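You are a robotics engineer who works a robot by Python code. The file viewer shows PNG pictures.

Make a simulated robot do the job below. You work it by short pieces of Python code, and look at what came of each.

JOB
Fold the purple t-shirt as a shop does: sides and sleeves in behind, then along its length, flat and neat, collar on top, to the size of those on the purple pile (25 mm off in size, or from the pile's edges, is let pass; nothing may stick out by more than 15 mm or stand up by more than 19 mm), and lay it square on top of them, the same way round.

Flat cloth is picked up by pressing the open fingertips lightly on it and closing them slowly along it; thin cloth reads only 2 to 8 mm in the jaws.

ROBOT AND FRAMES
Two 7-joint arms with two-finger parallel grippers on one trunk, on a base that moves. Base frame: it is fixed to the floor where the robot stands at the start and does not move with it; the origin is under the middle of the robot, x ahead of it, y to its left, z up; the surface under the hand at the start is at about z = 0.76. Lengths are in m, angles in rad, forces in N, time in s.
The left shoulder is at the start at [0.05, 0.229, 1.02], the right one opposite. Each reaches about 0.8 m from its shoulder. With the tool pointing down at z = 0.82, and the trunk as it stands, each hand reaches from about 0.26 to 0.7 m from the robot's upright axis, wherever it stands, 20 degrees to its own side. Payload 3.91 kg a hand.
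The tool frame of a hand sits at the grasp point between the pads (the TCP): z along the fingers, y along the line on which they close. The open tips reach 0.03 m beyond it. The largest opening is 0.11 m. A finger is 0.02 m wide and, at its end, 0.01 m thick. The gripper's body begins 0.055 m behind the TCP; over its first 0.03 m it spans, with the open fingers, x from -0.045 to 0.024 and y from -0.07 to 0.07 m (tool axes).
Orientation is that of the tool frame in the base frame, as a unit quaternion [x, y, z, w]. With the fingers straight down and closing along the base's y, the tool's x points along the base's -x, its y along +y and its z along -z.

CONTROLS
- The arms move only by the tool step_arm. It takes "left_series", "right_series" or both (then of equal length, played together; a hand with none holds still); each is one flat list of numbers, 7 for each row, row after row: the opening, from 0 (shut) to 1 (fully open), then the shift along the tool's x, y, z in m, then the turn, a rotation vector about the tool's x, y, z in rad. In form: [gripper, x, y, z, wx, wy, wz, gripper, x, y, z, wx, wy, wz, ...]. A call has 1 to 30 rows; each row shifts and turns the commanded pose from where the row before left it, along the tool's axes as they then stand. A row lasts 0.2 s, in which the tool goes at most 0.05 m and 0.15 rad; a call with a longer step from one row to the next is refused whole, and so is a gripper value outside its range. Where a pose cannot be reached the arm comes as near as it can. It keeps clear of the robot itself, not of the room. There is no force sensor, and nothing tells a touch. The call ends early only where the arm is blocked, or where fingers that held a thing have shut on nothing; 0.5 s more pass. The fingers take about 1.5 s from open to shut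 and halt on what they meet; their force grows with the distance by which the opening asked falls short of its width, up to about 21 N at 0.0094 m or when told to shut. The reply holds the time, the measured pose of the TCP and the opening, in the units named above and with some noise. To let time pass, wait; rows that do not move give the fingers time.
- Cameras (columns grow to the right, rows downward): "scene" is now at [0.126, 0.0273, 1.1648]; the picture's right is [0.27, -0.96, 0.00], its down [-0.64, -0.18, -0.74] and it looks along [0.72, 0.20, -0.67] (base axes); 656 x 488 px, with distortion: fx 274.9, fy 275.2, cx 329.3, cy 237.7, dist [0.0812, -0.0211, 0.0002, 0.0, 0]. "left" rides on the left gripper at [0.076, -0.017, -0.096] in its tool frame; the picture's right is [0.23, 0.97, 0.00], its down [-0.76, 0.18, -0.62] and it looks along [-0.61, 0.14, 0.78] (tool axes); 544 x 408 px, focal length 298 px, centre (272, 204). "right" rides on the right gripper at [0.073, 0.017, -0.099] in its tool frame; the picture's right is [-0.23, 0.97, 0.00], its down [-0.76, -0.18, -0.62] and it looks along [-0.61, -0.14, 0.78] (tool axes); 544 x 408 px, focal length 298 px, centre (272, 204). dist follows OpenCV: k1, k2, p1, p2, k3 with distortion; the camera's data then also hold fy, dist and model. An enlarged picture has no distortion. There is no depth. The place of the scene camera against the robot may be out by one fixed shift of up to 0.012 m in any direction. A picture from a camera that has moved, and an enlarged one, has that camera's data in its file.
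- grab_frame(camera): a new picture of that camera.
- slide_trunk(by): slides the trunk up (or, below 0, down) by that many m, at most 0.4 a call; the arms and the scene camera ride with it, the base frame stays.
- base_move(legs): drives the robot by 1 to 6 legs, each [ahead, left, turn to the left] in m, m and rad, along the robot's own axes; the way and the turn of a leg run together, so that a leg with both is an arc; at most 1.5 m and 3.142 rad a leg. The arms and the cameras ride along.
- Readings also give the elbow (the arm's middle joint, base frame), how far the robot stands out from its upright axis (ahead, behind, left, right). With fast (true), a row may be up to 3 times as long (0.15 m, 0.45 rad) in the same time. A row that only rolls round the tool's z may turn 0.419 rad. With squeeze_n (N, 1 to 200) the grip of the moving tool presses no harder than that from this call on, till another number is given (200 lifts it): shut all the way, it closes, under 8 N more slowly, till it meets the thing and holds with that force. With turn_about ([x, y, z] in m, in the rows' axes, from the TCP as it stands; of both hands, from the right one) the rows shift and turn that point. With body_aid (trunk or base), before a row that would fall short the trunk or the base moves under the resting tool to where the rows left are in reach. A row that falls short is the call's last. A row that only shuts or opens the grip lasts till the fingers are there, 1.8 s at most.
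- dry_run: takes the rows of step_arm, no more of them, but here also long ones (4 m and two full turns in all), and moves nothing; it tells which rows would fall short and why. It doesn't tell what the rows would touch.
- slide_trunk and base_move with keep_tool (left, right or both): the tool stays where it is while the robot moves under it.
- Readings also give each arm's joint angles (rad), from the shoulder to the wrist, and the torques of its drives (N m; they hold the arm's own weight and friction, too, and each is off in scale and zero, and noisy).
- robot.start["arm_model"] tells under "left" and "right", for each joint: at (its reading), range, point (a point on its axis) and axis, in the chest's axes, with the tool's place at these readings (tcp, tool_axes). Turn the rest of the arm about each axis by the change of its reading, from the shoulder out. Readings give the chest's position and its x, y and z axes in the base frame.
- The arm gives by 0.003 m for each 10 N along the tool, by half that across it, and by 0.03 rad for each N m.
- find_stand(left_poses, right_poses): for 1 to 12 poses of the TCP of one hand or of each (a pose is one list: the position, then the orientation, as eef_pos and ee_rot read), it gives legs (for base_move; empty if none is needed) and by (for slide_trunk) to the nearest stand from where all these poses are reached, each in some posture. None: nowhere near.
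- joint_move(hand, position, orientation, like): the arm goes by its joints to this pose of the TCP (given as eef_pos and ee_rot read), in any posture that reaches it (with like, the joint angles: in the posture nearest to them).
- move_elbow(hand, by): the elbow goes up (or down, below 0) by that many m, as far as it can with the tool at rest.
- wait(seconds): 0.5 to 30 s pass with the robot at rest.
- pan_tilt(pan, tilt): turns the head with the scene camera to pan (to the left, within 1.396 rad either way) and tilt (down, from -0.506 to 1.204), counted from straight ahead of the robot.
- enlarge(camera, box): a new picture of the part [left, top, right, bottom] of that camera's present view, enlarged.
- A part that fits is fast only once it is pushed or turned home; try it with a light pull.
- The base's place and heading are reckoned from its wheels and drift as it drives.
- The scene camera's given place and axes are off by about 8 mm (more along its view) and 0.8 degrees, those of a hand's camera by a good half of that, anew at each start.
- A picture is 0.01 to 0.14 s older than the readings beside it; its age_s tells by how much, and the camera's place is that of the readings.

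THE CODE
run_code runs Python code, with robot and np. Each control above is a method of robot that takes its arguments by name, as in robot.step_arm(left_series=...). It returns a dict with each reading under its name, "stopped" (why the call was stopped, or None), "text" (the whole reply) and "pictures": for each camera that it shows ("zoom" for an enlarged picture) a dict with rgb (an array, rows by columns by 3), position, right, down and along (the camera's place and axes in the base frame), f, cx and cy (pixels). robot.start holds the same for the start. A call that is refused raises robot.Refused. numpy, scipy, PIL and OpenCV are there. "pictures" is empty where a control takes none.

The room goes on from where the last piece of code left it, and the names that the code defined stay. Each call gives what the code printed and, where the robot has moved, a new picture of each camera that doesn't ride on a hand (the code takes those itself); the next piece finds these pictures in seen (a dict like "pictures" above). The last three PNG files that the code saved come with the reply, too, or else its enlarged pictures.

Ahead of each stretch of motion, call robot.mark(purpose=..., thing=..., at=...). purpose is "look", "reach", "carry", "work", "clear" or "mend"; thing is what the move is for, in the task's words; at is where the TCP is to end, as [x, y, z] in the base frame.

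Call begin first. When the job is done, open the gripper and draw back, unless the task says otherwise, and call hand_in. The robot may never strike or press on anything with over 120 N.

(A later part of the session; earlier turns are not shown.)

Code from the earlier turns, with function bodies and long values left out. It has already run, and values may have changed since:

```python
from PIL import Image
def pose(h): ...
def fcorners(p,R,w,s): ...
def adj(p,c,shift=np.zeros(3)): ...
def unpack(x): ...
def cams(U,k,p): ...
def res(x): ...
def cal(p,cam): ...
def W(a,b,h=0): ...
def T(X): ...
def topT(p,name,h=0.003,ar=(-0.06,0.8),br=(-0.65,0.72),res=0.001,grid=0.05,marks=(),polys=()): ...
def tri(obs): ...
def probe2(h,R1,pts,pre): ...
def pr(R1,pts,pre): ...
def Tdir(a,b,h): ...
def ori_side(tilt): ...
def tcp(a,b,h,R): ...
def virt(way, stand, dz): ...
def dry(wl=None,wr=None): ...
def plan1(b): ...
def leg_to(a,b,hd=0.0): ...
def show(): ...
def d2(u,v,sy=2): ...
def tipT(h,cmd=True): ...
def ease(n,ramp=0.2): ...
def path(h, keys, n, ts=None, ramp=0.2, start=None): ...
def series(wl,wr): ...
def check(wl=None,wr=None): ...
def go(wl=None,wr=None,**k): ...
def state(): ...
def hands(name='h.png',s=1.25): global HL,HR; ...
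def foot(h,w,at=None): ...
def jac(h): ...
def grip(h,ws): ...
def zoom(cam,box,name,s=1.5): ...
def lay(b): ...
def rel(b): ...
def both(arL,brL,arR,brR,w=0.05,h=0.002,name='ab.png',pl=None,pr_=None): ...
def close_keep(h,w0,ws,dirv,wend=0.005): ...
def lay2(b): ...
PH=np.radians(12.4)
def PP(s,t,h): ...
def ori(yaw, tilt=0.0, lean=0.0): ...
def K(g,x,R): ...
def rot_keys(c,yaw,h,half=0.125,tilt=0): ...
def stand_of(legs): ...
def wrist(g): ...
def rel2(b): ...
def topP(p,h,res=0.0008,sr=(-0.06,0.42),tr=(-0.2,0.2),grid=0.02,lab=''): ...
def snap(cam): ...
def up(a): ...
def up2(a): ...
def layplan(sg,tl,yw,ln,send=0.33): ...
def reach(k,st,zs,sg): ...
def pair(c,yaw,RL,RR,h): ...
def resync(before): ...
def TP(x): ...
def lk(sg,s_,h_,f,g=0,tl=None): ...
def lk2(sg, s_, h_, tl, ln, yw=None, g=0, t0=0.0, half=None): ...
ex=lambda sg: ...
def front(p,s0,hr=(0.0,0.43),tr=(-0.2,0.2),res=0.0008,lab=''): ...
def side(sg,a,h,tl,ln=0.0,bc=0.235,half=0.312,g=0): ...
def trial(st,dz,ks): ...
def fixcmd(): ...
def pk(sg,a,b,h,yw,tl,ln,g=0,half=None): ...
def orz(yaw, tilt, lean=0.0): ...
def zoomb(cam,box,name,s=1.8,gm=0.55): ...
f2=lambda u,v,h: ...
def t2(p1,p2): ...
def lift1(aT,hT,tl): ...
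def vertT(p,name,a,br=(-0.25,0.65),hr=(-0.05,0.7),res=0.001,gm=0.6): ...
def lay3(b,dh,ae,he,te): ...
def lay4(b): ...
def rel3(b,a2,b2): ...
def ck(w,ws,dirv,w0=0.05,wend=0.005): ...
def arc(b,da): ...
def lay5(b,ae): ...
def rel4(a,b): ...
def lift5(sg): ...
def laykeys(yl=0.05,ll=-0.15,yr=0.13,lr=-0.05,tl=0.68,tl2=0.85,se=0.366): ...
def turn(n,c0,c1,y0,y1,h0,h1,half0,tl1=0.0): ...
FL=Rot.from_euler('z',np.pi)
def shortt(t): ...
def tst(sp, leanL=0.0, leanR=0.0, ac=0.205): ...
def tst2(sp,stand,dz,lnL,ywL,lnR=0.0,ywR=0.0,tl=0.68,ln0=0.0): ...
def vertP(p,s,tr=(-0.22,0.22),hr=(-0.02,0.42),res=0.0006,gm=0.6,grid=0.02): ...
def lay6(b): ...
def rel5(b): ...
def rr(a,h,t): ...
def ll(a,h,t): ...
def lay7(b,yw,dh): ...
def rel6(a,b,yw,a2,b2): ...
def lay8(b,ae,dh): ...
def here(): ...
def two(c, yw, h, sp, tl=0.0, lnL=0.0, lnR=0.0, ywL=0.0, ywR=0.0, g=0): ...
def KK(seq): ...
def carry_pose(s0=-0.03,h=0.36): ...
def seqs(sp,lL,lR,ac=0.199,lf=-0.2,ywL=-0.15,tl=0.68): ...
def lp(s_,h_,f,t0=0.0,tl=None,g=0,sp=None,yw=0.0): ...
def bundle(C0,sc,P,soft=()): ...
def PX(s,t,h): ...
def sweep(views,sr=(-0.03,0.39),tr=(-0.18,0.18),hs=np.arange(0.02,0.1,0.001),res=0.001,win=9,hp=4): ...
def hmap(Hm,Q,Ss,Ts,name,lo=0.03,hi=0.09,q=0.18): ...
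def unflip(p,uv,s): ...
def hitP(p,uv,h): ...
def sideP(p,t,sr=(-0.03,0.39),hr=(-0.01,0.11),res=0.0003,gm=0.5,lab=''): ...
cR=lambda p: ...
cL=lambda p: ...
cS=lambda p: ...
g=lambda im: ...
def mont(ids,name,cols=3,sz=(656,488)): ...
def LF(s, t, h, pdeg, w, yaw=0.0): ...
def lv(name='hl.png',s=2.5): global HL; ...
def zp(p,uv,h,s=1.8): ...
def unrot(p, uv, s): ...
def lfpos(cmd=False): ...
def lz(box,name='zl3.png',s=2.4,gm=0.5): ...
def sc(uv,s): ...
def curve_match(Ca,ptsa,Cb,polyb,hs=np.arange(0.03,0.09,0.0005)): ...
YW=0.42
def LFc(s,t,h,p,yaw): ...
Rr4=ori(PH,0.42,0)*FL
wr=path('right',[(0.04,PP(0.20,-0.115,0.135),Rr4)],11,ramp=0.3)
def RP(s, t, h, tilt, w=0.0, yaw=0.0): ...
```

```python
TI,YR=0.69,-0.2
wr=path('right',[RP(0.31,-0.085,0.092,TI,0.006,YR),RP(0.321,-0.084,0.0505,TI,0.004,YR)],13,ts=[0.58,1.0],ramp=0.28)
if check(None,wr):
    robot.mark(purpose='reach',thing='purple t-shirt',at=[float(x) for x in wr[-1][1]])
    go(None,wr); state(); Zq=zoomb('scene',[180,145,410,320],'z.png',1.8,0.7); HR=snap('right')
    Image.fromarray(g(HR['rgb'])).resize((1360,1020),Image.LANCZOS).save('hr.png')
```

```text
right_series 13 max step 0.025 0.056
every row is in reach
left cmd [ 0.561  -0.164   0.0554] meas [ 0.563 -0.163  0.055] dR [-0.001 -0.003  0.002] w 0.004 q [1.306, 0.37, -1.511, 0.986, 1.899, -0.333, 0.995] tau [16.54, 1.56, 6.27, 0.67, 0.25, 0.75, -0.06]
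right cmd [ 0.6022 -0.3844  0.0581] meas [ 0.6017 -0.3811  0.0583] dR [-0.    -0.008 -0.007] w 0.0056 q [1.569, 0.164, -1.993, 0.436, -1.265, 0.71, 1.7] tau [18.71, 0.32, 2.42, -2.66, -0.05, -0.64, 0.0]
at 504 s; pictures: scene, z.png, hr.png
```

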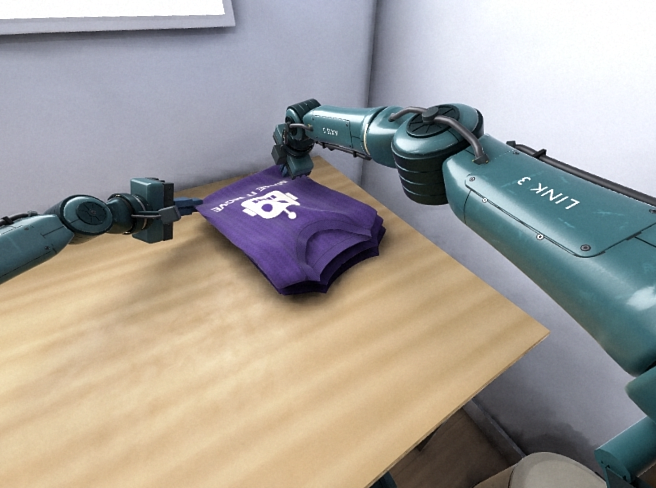

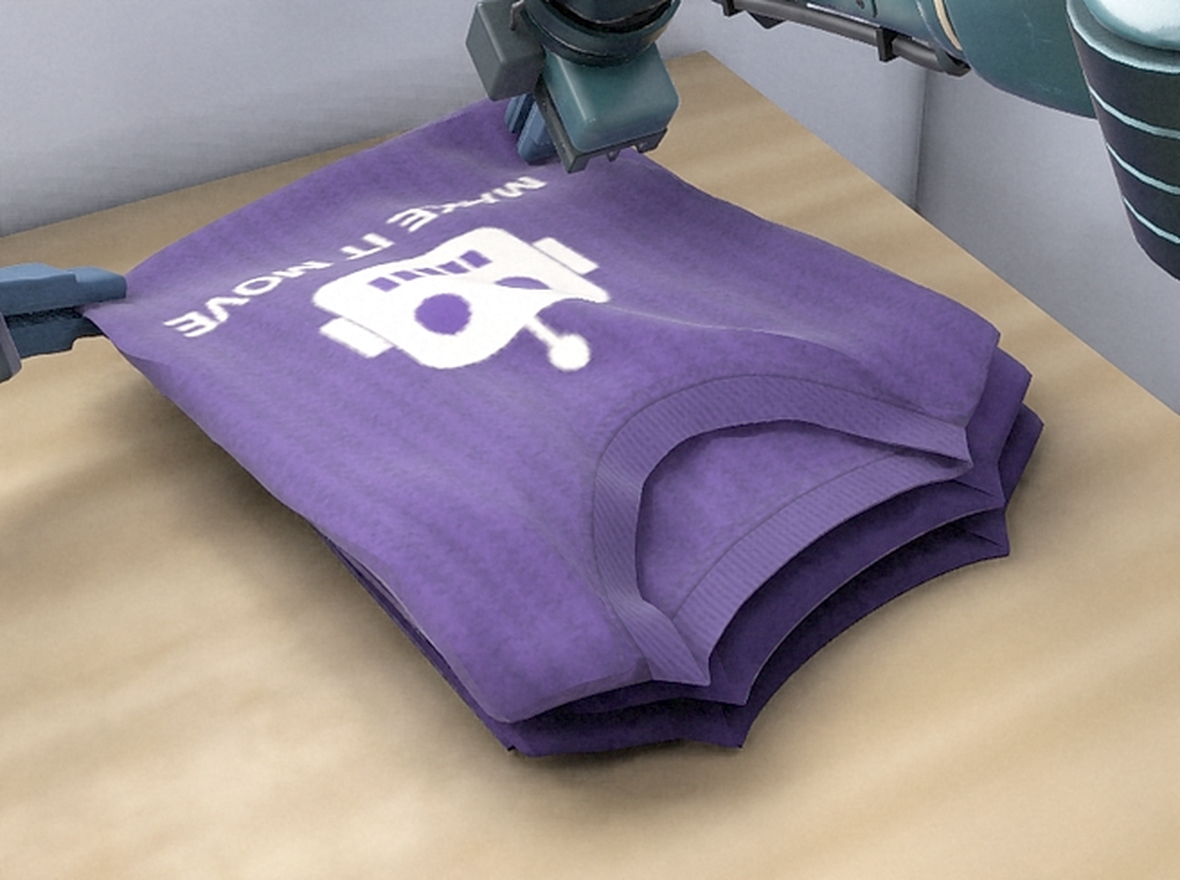

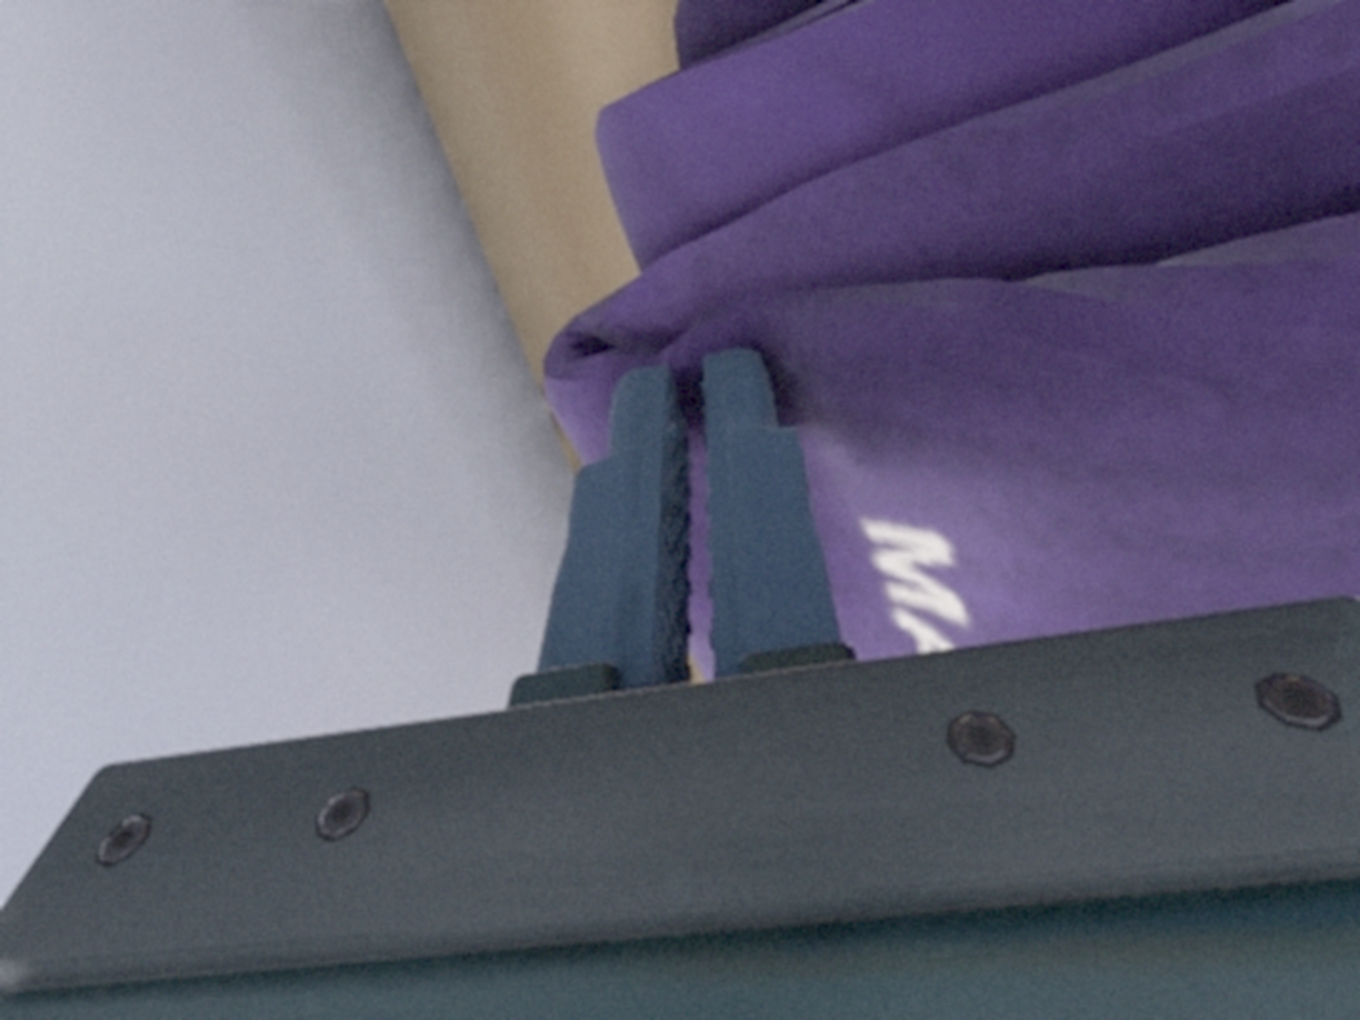

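```python
wr=path('right',[RP(0.321,-0.0845,0.0488,TI,0.004,YR),RP(0.318,-0.094,0.0488,TI,0.004,YR),RP(0.312,-0.113,0.0488,TI,0.004,YR)],14,ts=[0.15,0.42,1.0],ramp=0.2)
wl=path('left',[LFc(0.335,0.143,0.0465,26,YW),LFc(0.335,0.1405,0.047,26,YW),LFc(0.336,0.126,0.047,26,YW)],14,ts=[0.15,0.42,1.0],ramp=0.2)
if check(wl,wr):
    robot.mark(purpose='work',thing='purple t-shirt',at=[float(x) for x in wr[-1][1]])
    go(wl,wr); state(); Zq=zoomb('scene',[180,145,410,320],'z.png',1.8,0.7); HR=snap('right'); HL=snap('left')
    Image.fromarray(np.hstack([g(HL['rgb']),g(HR['rgb'])])).resize((1740,652),Image.LANCZOS).save('h.png')
    Image.fromarray(np.hstack([g(topP(cS(Zq),0.06,res=0.0006,lab='S .06')),g(topP(cR(HR),0.05,res=0.0006,lab='R .05'))])).save('t3.png')
```

```text
left_series 14 max step 0.0026 0.0
right_series 14 max step 0.0037 0.0
every row is in reach
left cmd [ 0.5656 -0.1804  0.0578] meas [ 0.5683 -0.1789  0.0574] dR [-0.    -0.004  0.003] w 0.004 q [1.309, 0.312, -1.499, 0.92, 1.897, -0.347, 0.99] tau [17.77, 0.36, 5.69, 1.06, 0.2, 0.84, 0.02]
right cmd [ 0.5996 -0.4146  0.0564] meas [ 0.5997 -0.4104  0.0563] dR [-0.    -0.008 -0.007] w 0.0056 q [1.552, 0.197, -1.953, 0.396, -1.236, 0.719, 1.6] tau [19.07, -0.44, 2.22, -2.7, -0.01, -0.56, -0.04]
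at 508 s; pictures: scene, z.png, h.png, t3.png
```

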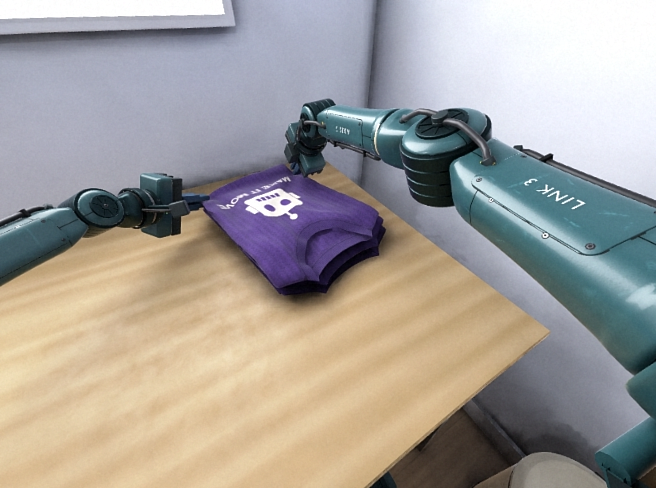

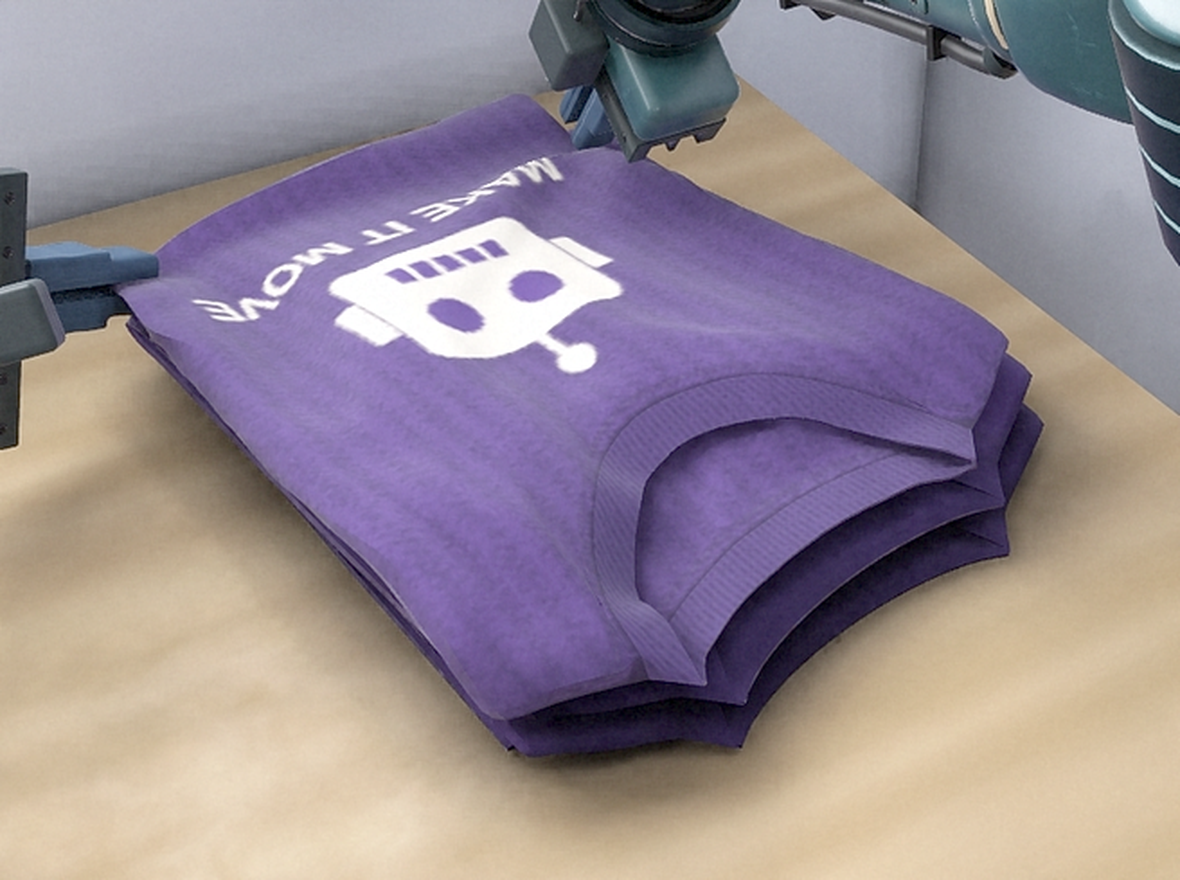

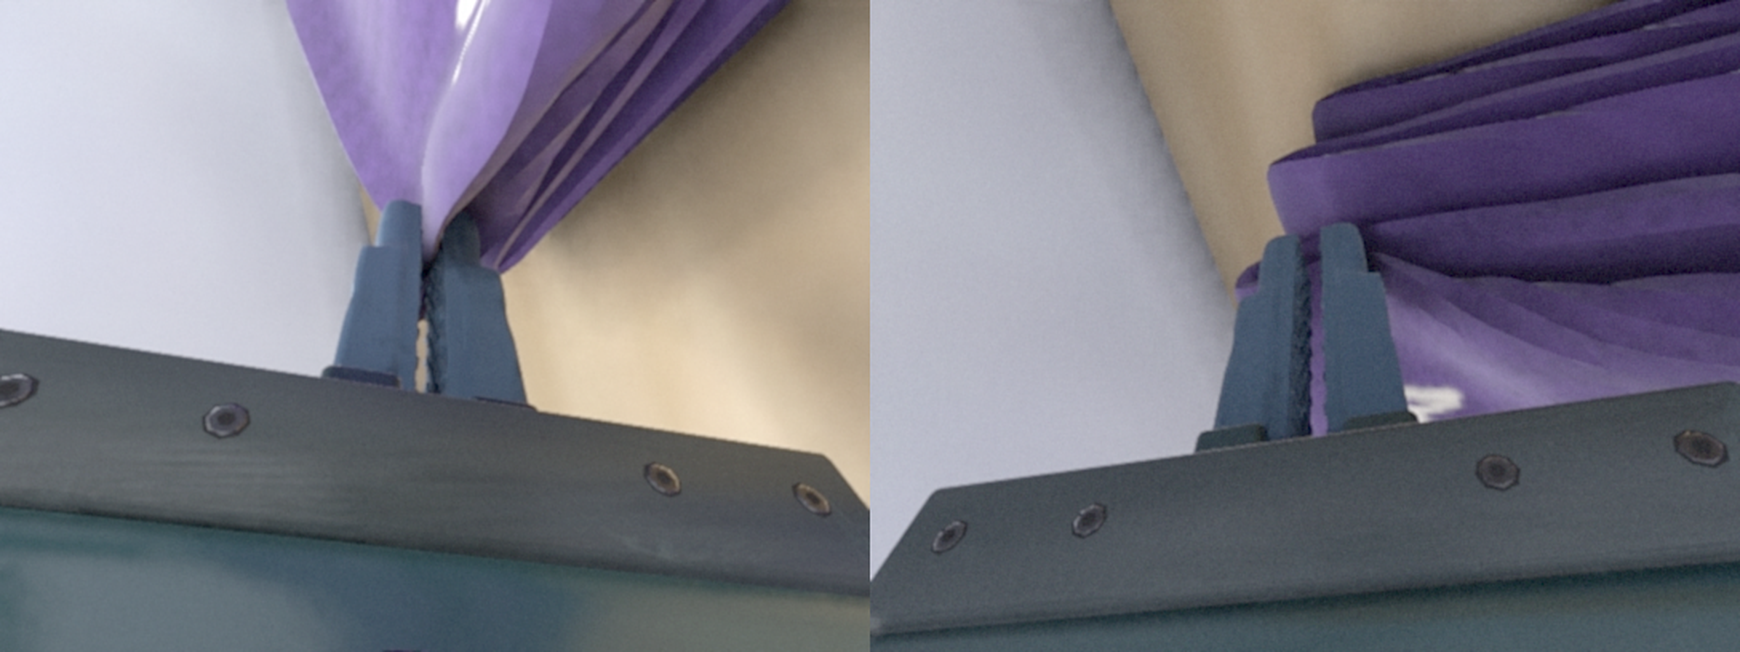

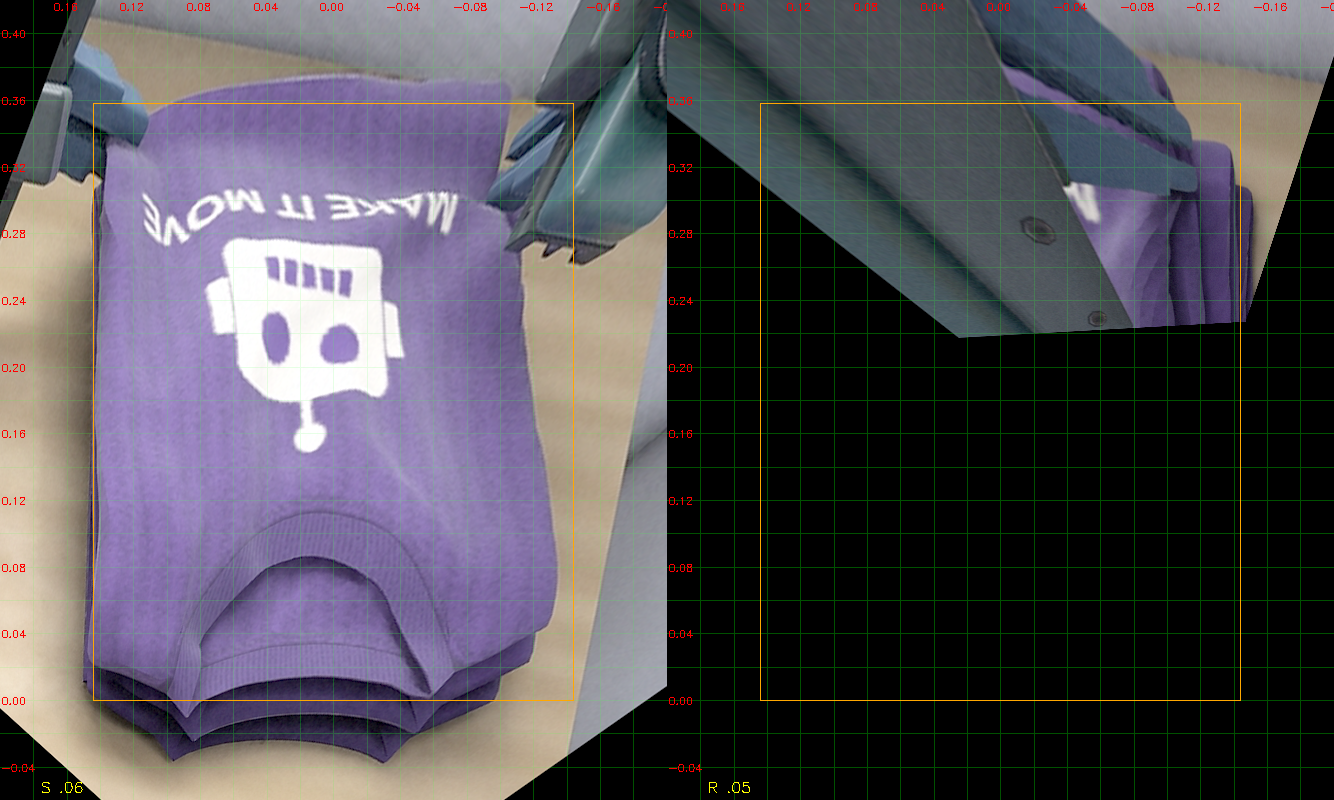

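```python
def RQ(s,t,h,w,dl=-0.15,tilt=0.25,lean=-0.78):
    # lowest corner of the outer (right) finger's pad at (s,t,h)
    R=ori(PH+np.pi/2+dl,tilt,lean)*FL
    X=W(*PP(s,t,h))-R.apply([-0.01,w/2,0]); return (w,tuple(T(X)),R)
def rq(k):
    p=tcp(*k[1],k[2]); return {n:TP(T(p+k[2].apply(q))).round(4) for n,q in dict(outer_pad=(-0.01,k[0]/2,0.03),outer_out=(-0.01,k[0]/2+0.01,0.03),inner_pad=(-0.01,-k[0]/2,0.03),box=(-0.045,0.02,-0.065),rail=(-0.024,0.07,-0.055),cam=(0.073,0.017,-0.099)).items()}
print(rq(RQ(0.30,-0.122,0.044,0.036)))
for s_,dl,le in [(0.30,-0.15,-0.78),(0.30,-0.25,-0.78),(0.31,-0.25,-0.8),(0.31,-0.25,-0.88),(0.29,-0.15,-0.75)]:
    w=path('right',[RQ(s_-0.03,-0.125,0.095,0.036,dl,0.25,le),RQ(s_,-0.122,0.044,0.036,dl,0.25,le),RQ(s_-0.008,-0.125,0.046,0.008,dl,0.25,le)],24,ts=[0.6,0.85,1])
    print(s_,dl,le,dry(None,w)[:130])
```

```text
{'outer_pad': array([ 0.3  , -0.122,  0.044]), 'outer_out': array([ 0.2986, -0.1316,  0.0415]), 'inner_pad': array([ 0.3052, -0.0875,  0.0529]), 'box': array([ 0.2075, -0.1207,  0.0851]), 'rail': array([ 0.2217, -0.1738,  0.0801]), 'cam': array([ 0.2632, -0.153 ,  0.1897])}
0.3 -0.15 -0.78 every row is in reach
0.3 -0.25 -0.78 every row is in reach
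0.31 -0.25 -0.8 every row is in reach
0.31 -0.25 -0.88 every row is in reach
0.29 -0.15 -0.75 every row is in reach
at 508 s; pictures: scene
```

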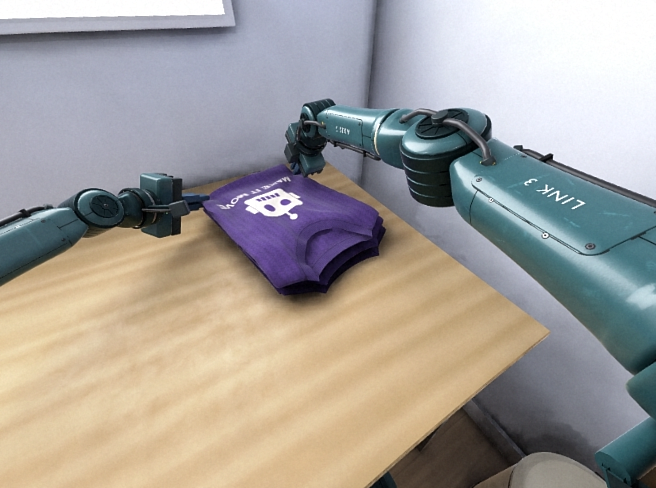

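```python
k0=RP(0.305,-0.115,0.075,TI,0.008,YR)
wr=path('right',[k0,RQ(0.290,-0.130,0.088,0.036),RQ(0.303,-0.126,0.072,0.038)],19,ts=[0.2,0.85,1.0],ramp=0.15)
for k in wr[::2]: print(TP(T(k[1]+k[2].apply([0,0,0.03]))).round(3),min(TP(T(k[1]+k[2].apply([x,y,-0.055])))[2] for x in(-0.03,0.024) for y in(-0.07,0.07)).round(3))
if check(None,wr):
    robot.mark(purpose='reach',thing='purple t-shirt',at=[float(x) for x in wr[-1][1]])
    go(None,wr); state(); Zq=zoomb('scene',[180,145,410,320],'z.png',1.8,0.7); HR=snap('right')
    Image.fromarray(g(HR['rgb'])).resize((1360,1020),Image.LANCZOS).save('hr.png')
    Image.fromarray(np.hstack([g(topP(cS(Zq),0.06,res=0.0006,lab='S .06')),g(topP(cR(HR),0.045,res=0.0003,sr=(0.16,0.40),tr=(-0.2,0.0),lab='R .045'))[:800]])).save('t3.png')
```

```text
[ 0.321 -0.115  0.06 ] 0.081
[ 0.318 -0.117  0.076] 0.097
[ 0.315 -0.117  0.085] 0.104
[ 0.311 -0.117  0.09 ] 0.102
[ 0.307 -0.117  0.094] 0.102
[ 0.304 -0.116  0.097] 0.105
[ 0.301 -0.116  0.098] 0.11
[ 0.299 -0.116  0.099] 0.118
[ 0.306 -0.113  0.092] 0.112
[ 0.313 -0.111  0.084] 0.104
right_series 19 max step 0.0095 0.132
every row is in reach
left cmd [ 0.5656 -0.1804  0.0578] meas [ 0.5682 -0.1791  0.0576] dR [-0.    -0.004  0.003] w 0.004 q [1.311, 0.312, -1.499, 0.922, 1.897, -0.347, 0.991] tau [16.94, 0.71, 6.02, 1.27, 0.29, 0.76, -0.03]
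right cmd [ 0.5903 -0.4123  0.0835] meas [ 0.5905 -0.408   0.0832] dR [ 0.007 -0.003 -0.005] w 0.0381 q [1.538, 0.4, -1.716, 0.625, -1.196, 0.674, -0.017] tau [19.69, 0.65, 3.55, -0.55, 0.1, -0.82, 0.03]
at 512 s; pictures: scene, z.png, hr.png, t3.png
```

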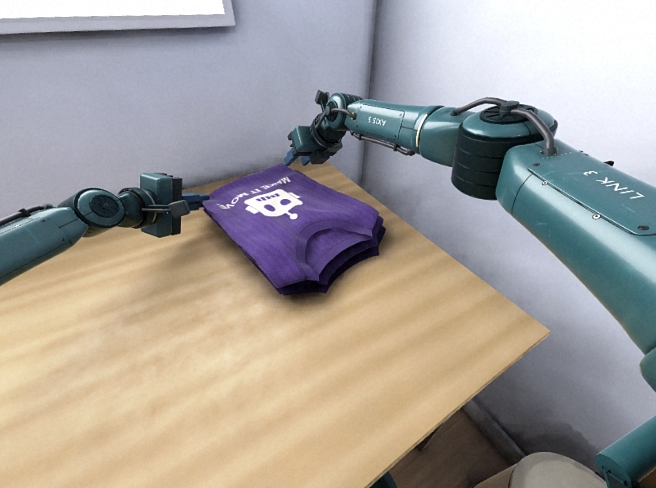

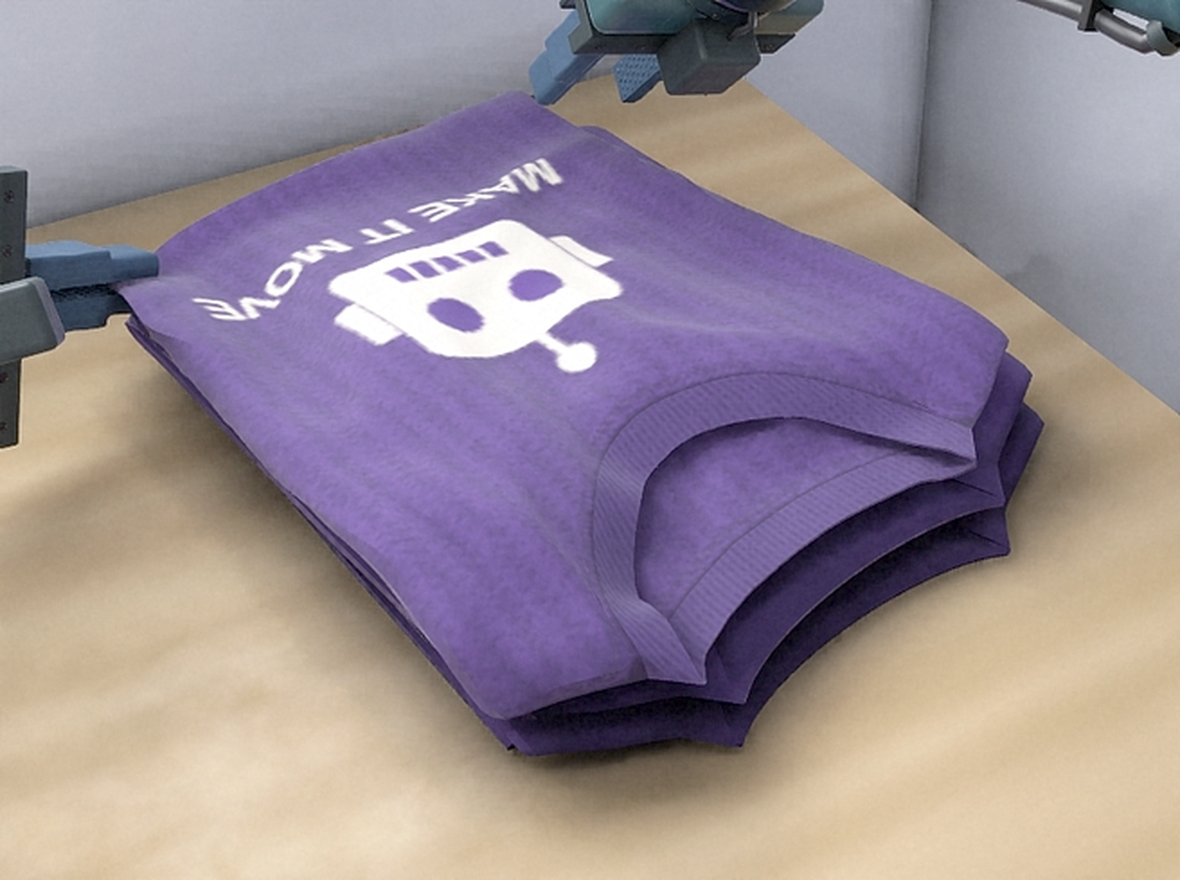

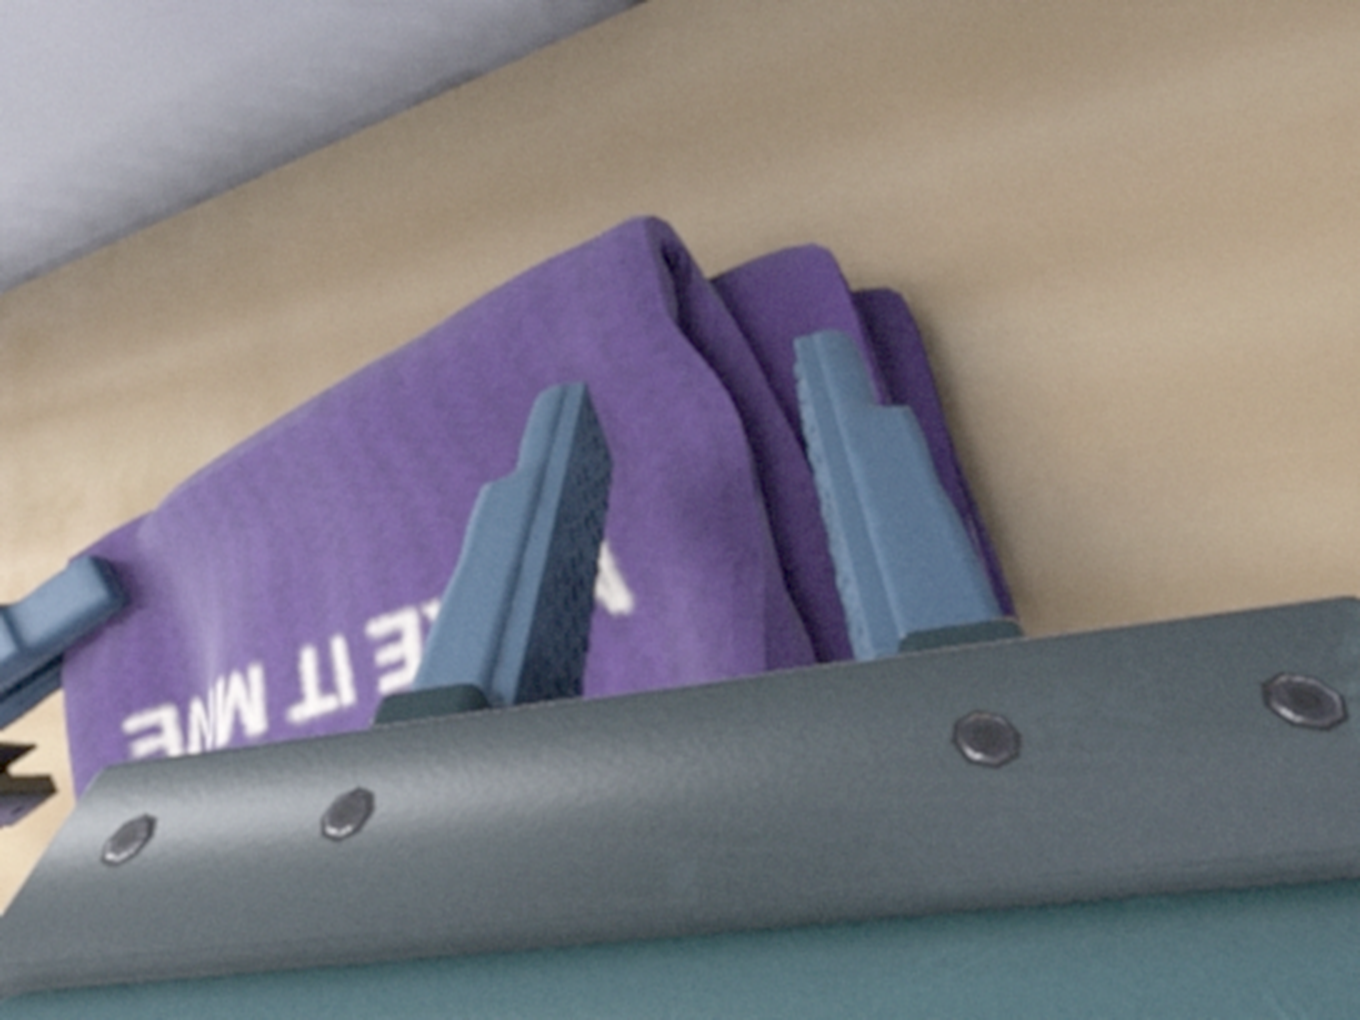

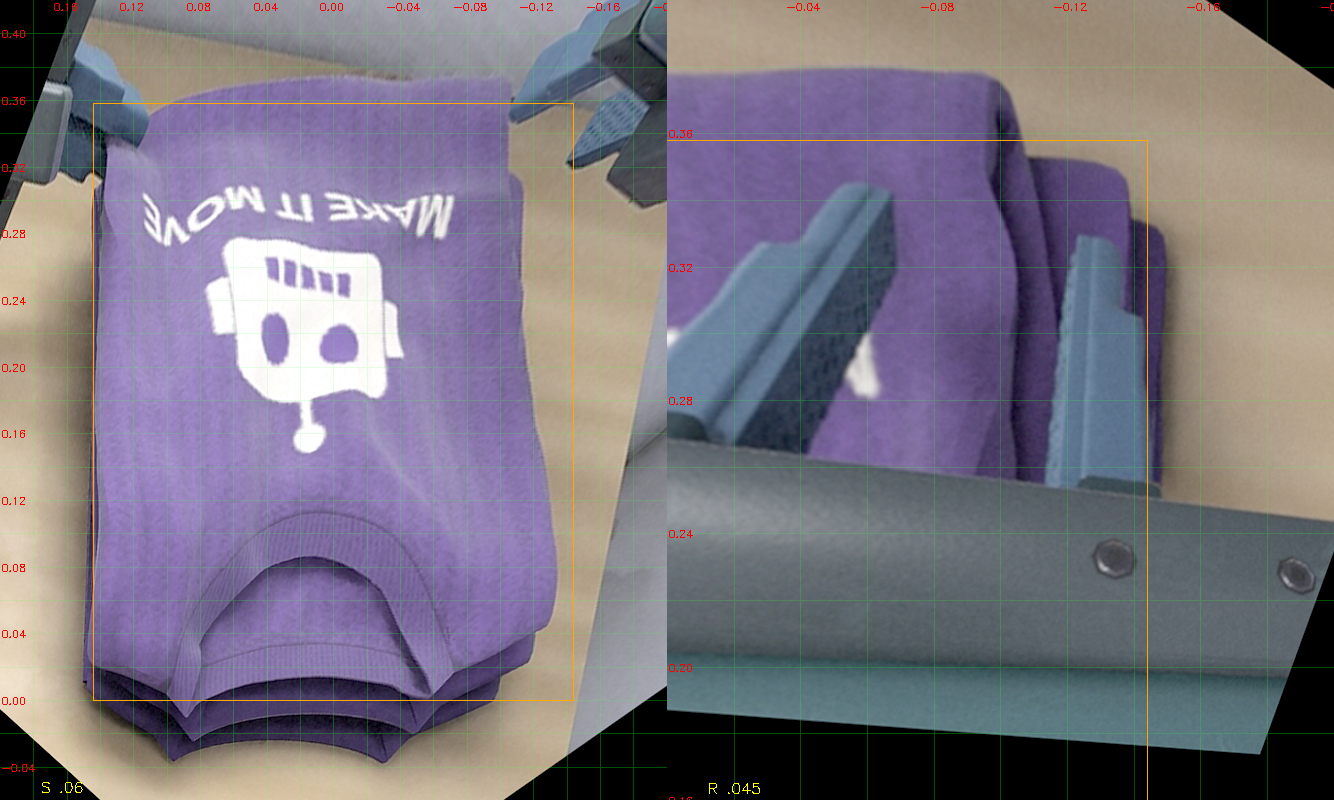

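```python
wr=path('right',[RQ(0.310,-0.1255,0.0445,0.038)],7,ramp=0.3)
if check(None,wr):
    robot.mark(purpose='reach',thing='purple t-shirt',at=[float(x) for x in wr[-1][1]])
    go(None,wr); state(); HR=snap('right')
    Image.fromarray(g(HR['rgb'])).resize((1360,1020),Image.LANCZOS).save('hr.png')
```

```text
right_series 7 max step 0.0052 0.0
every row is in reach
left cmd [ 0.5656 -0.1804  0.0578] meas [ 0.5684 -0.179   0.0574] dR [-0.    -0.004  0.003] w 0.004 q [1.311, 0.312, -1.499, 0.922, 1.895, -0.347, 0.991] tau [17.02, 0.76, 6.19, 1.31, 0.34, 0.73, -0.05]
right cmd [ 0.5971 -0.4103  0.056 ] meas [ 0.5972 -0.4063  0.0554] dR [ 0.007 -0.006 -0.005] w 0.0381 q [1.471, 0.326, -1.667, 0.485, -1.157, 0.668, -0.126] tau [19.37, -0.02, 3.04, -0.64, 0.15, -0.76, 0.02]
at 514 s; pictures: scene, hr.png
```

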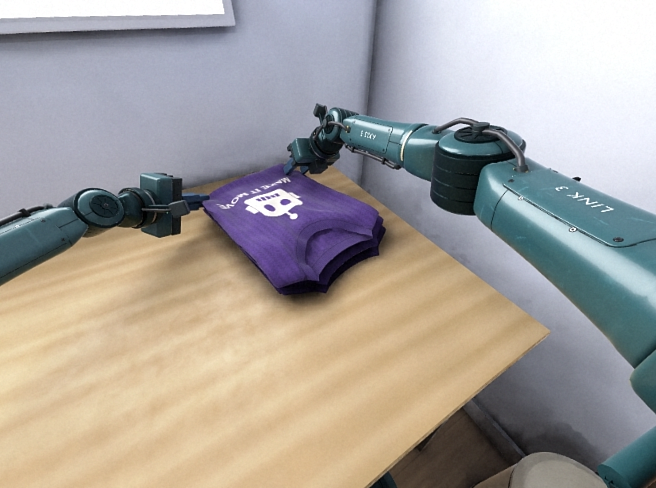

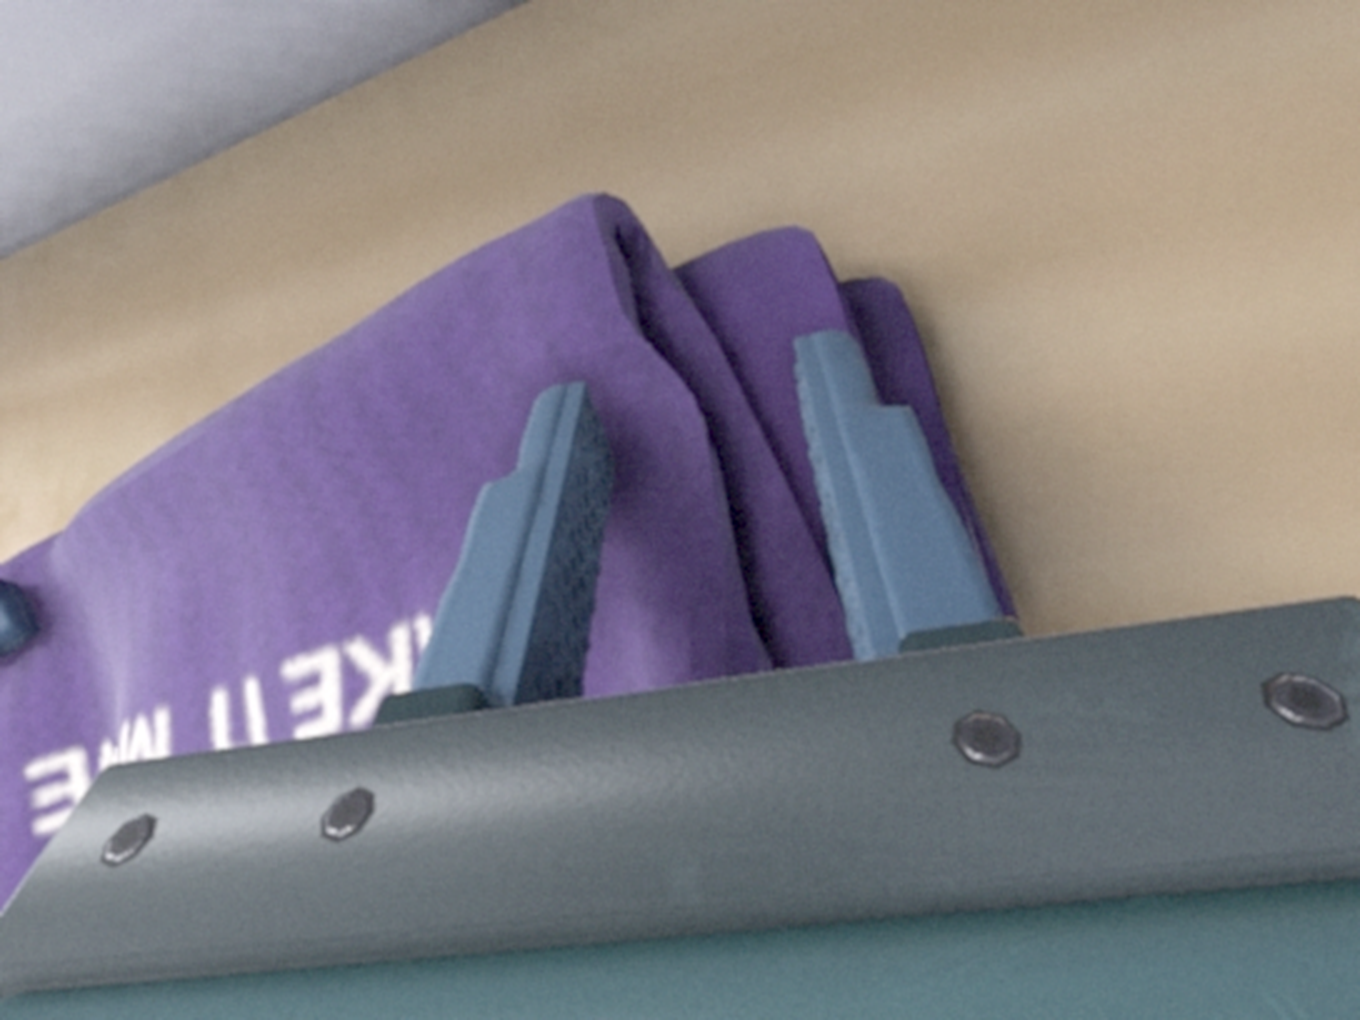

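```python
wr=path('right',[RQ(0.310,-0.1255,0.0412,0.038)],2)
robot.mark(purpose='reach',thing='purple t-shirt',at=[float(x) for x in wr[-1][1]])
go(None,wr); state()
```

```text
left cmd [ 0.5656 -0.1804  0.0578] meas [ 0.5682 -0.1791  0.0575] dR [-0.    -0.004  0.003] w 0.004 q [1.311, 0.312, -1.499, 0.922, 1.895, -0.347, 0.991] tau [17.27, 0.72, 6.01, 1.33, 0.29, 0.75, -0.02]
right cmd [ 0.5971 -0.4103  0.0527] meas [ 0.5969 -0.4063  0.0533] dR [ 0.006 -0.003 -0.003] w 0.0381 q [1.466, 0.325, -1.667, 0.482, -1.157, 0.663, -0.129] tau [18.54, 0.38, 3.2, -0.02, 0.21, -0.76, 0.06]
at 514 s; pictures: scene
```

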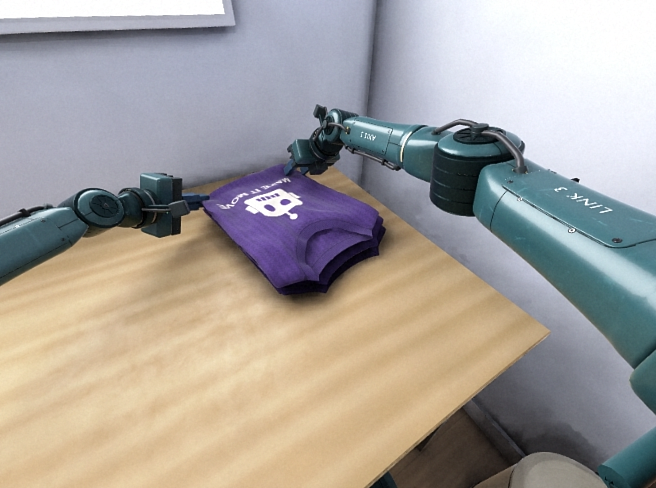

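```python
wr=[]
for w_,we,t_,h_ in [(0.034,0.035,-0.1232,0.0420),(0.030,0.031,-0.120,0.0424),(0.026,0.027,-0.1168,0.0430),(0.022,0.023,-0.1135,0.0437),(0.018,0.019,-0.1107,0.0446),(0.014,0.015,-0.108,0.0455),(0.010,0.011,-0.1053,0.0465),(0.006,0.009,-0.104,0.0472),(0.002,0.008,-0.1035,0.0476),(0.0,0.008,-0.1035,0.0478),(0.0,0.008,-0.1035,0.0478)]:
    k=RQ(0.310,t_,h_,we); wr.append((w_/0.11,tcp(*k[1],k[2]),k[2]))
if check(None,wr):
    robot.mark(purpose='reach',thing='purple t-shirt',at=[float(x) for x in wr[-1][1]])
    go(None,wr); state(); HR=snap('right'); zr=zoomb('right',[150,60,410,280],'zr.png',2.4,0.55); Zq=zoomb('scene',[180,145,410,320],'z.png',1.8,0.7)
```

```text
right_series 11 max step 0.0014 0.0
every row is in reach
left cmd [ 0.5656 -0.1804  0.0578] meas [ 0.5682 -0.1791  0.0576] dR [-0.    -0.004  0.003] w 0.004 q [1.311, 0.312, -1.499, 0.922, 1.897, -0.347, 0.991] tau [17.31, 0.79, 5.93, 1.31, 0.28, 0.74, -0.02]
right cmd [ 0.5933 -0.4033  0.0556] meas [ 0.5931 -0.3996  0.0553] dR [ 0.007  0.005 -0.006] w 0.0028 q [1.484, 0.367, -1.709, 0.59, -1.197, 0.625, -0.035] tau [18.58, -0.14, 3.46, -0.61, 0.18, -0.67, 0.01]
at 517 s; pictures: scene, zr.png, z.png
```

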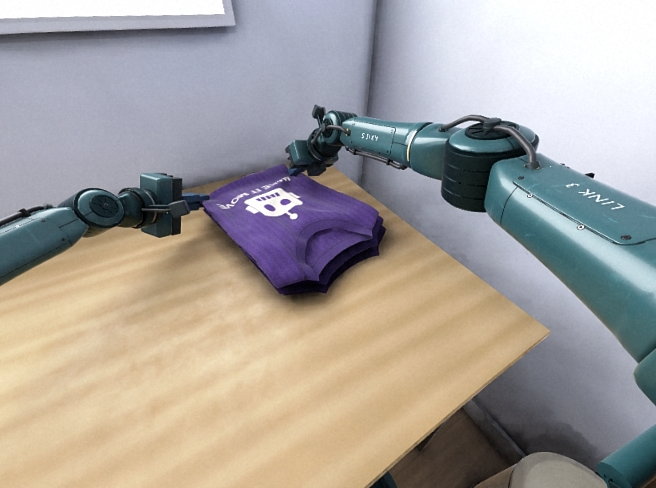

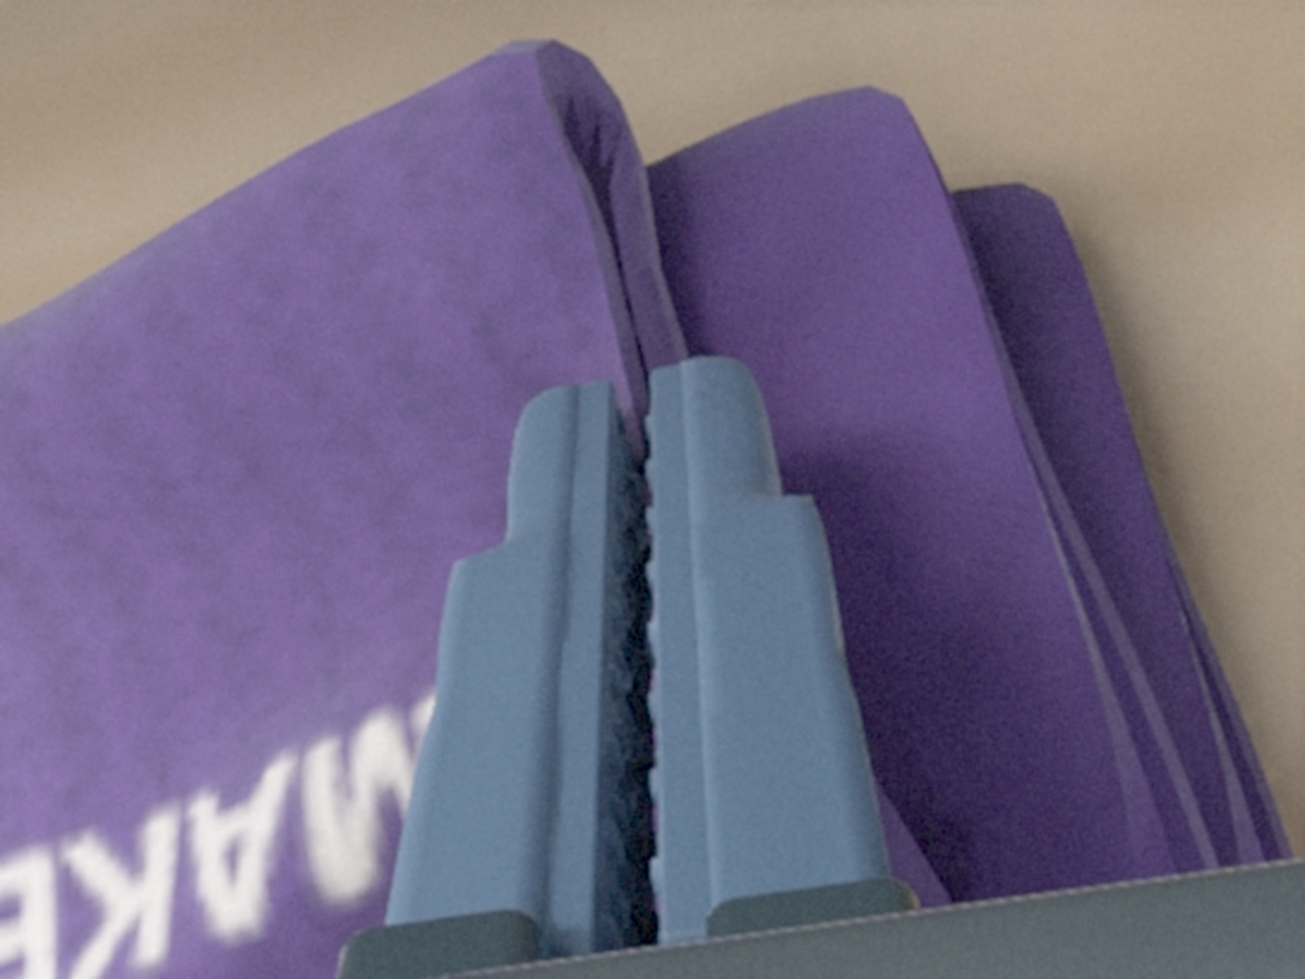

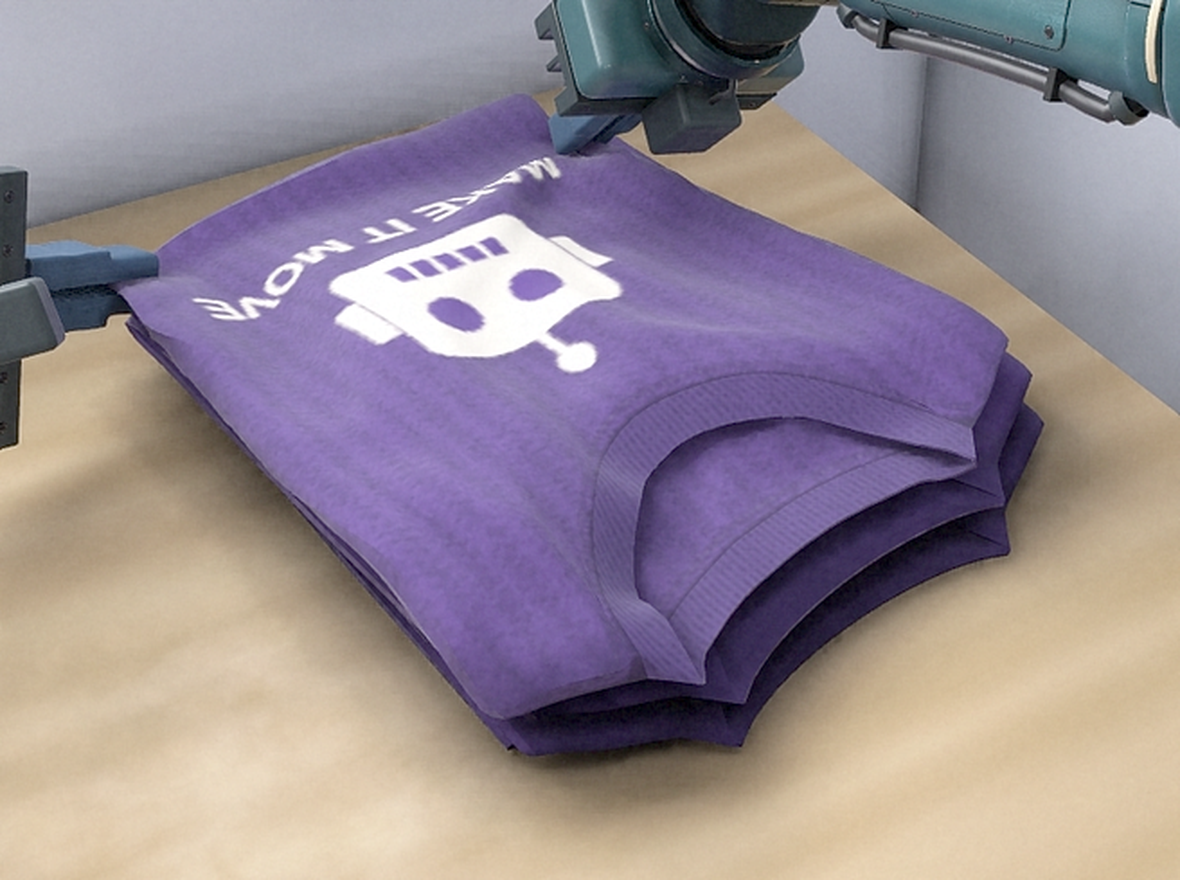

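```python
def RQc(s,t,h): k=RQ(s,t,h,0.008); return (0.0,k[1],k[2])
wr=path('right',[RQc(0.309,-0.1065,0.0455),RQc(0.303,-0.128,0.0452)],10,ts=[0.22,1.0],ramp=0.25)
if check(None,wr):
    robot.mark(purpose='work',thing='purple t-shirt',at=[float(x) for x in wr[-1][1]])
    go(None,wr); state(); HR=snap('right'); zr=zoomb('right',[130,40,410,280],'zr.png',2.4,0.55); Zq=zoomb('scene',[180,145,410,320],'z.png',1.8,0.7)
    Image.fromarray(np.hstack([g(topP(cS(Zq),0.06,res=0.0006,lab='S .06')),g(topP(cR(HR),0.055,res=0.0003,sr=(0.16,0.40),tr=(-0.2,0.0),lab='R .055'))[:800]])).save('t3.png')
```

```text
right_series 10 max step 0.0041 0.0
every row is in reach
left cmd [ 0.5656 -0.1804  0.0578] meas [ 0.5681 -0.1794  0.058 ] dR [ 0.001 -0.004  0.002] w 0.004 q [1.309, 0.311, -1.497, 0.92, 1.897, -0.347, 0.988] tau [16.61, 1.44, 6.0, 0.58, 0.24, 0.67, -0.06]
right cmd [ 0.5917 -0.4287  0.053 ] meas [ 0.592  -0.4223  0.0539] dR [ 0.011  0.001 -0.006] w 0.0028 q [1.463, 0.367, -1.648, 0.506, -1.148, 0.668, -0.162] tau [17.19, 2.67, 2.3, -2.08, -0.29, -0.52, -0.08]
at 520 s; pictures: scene, zr.png, z.png, t3.png
```

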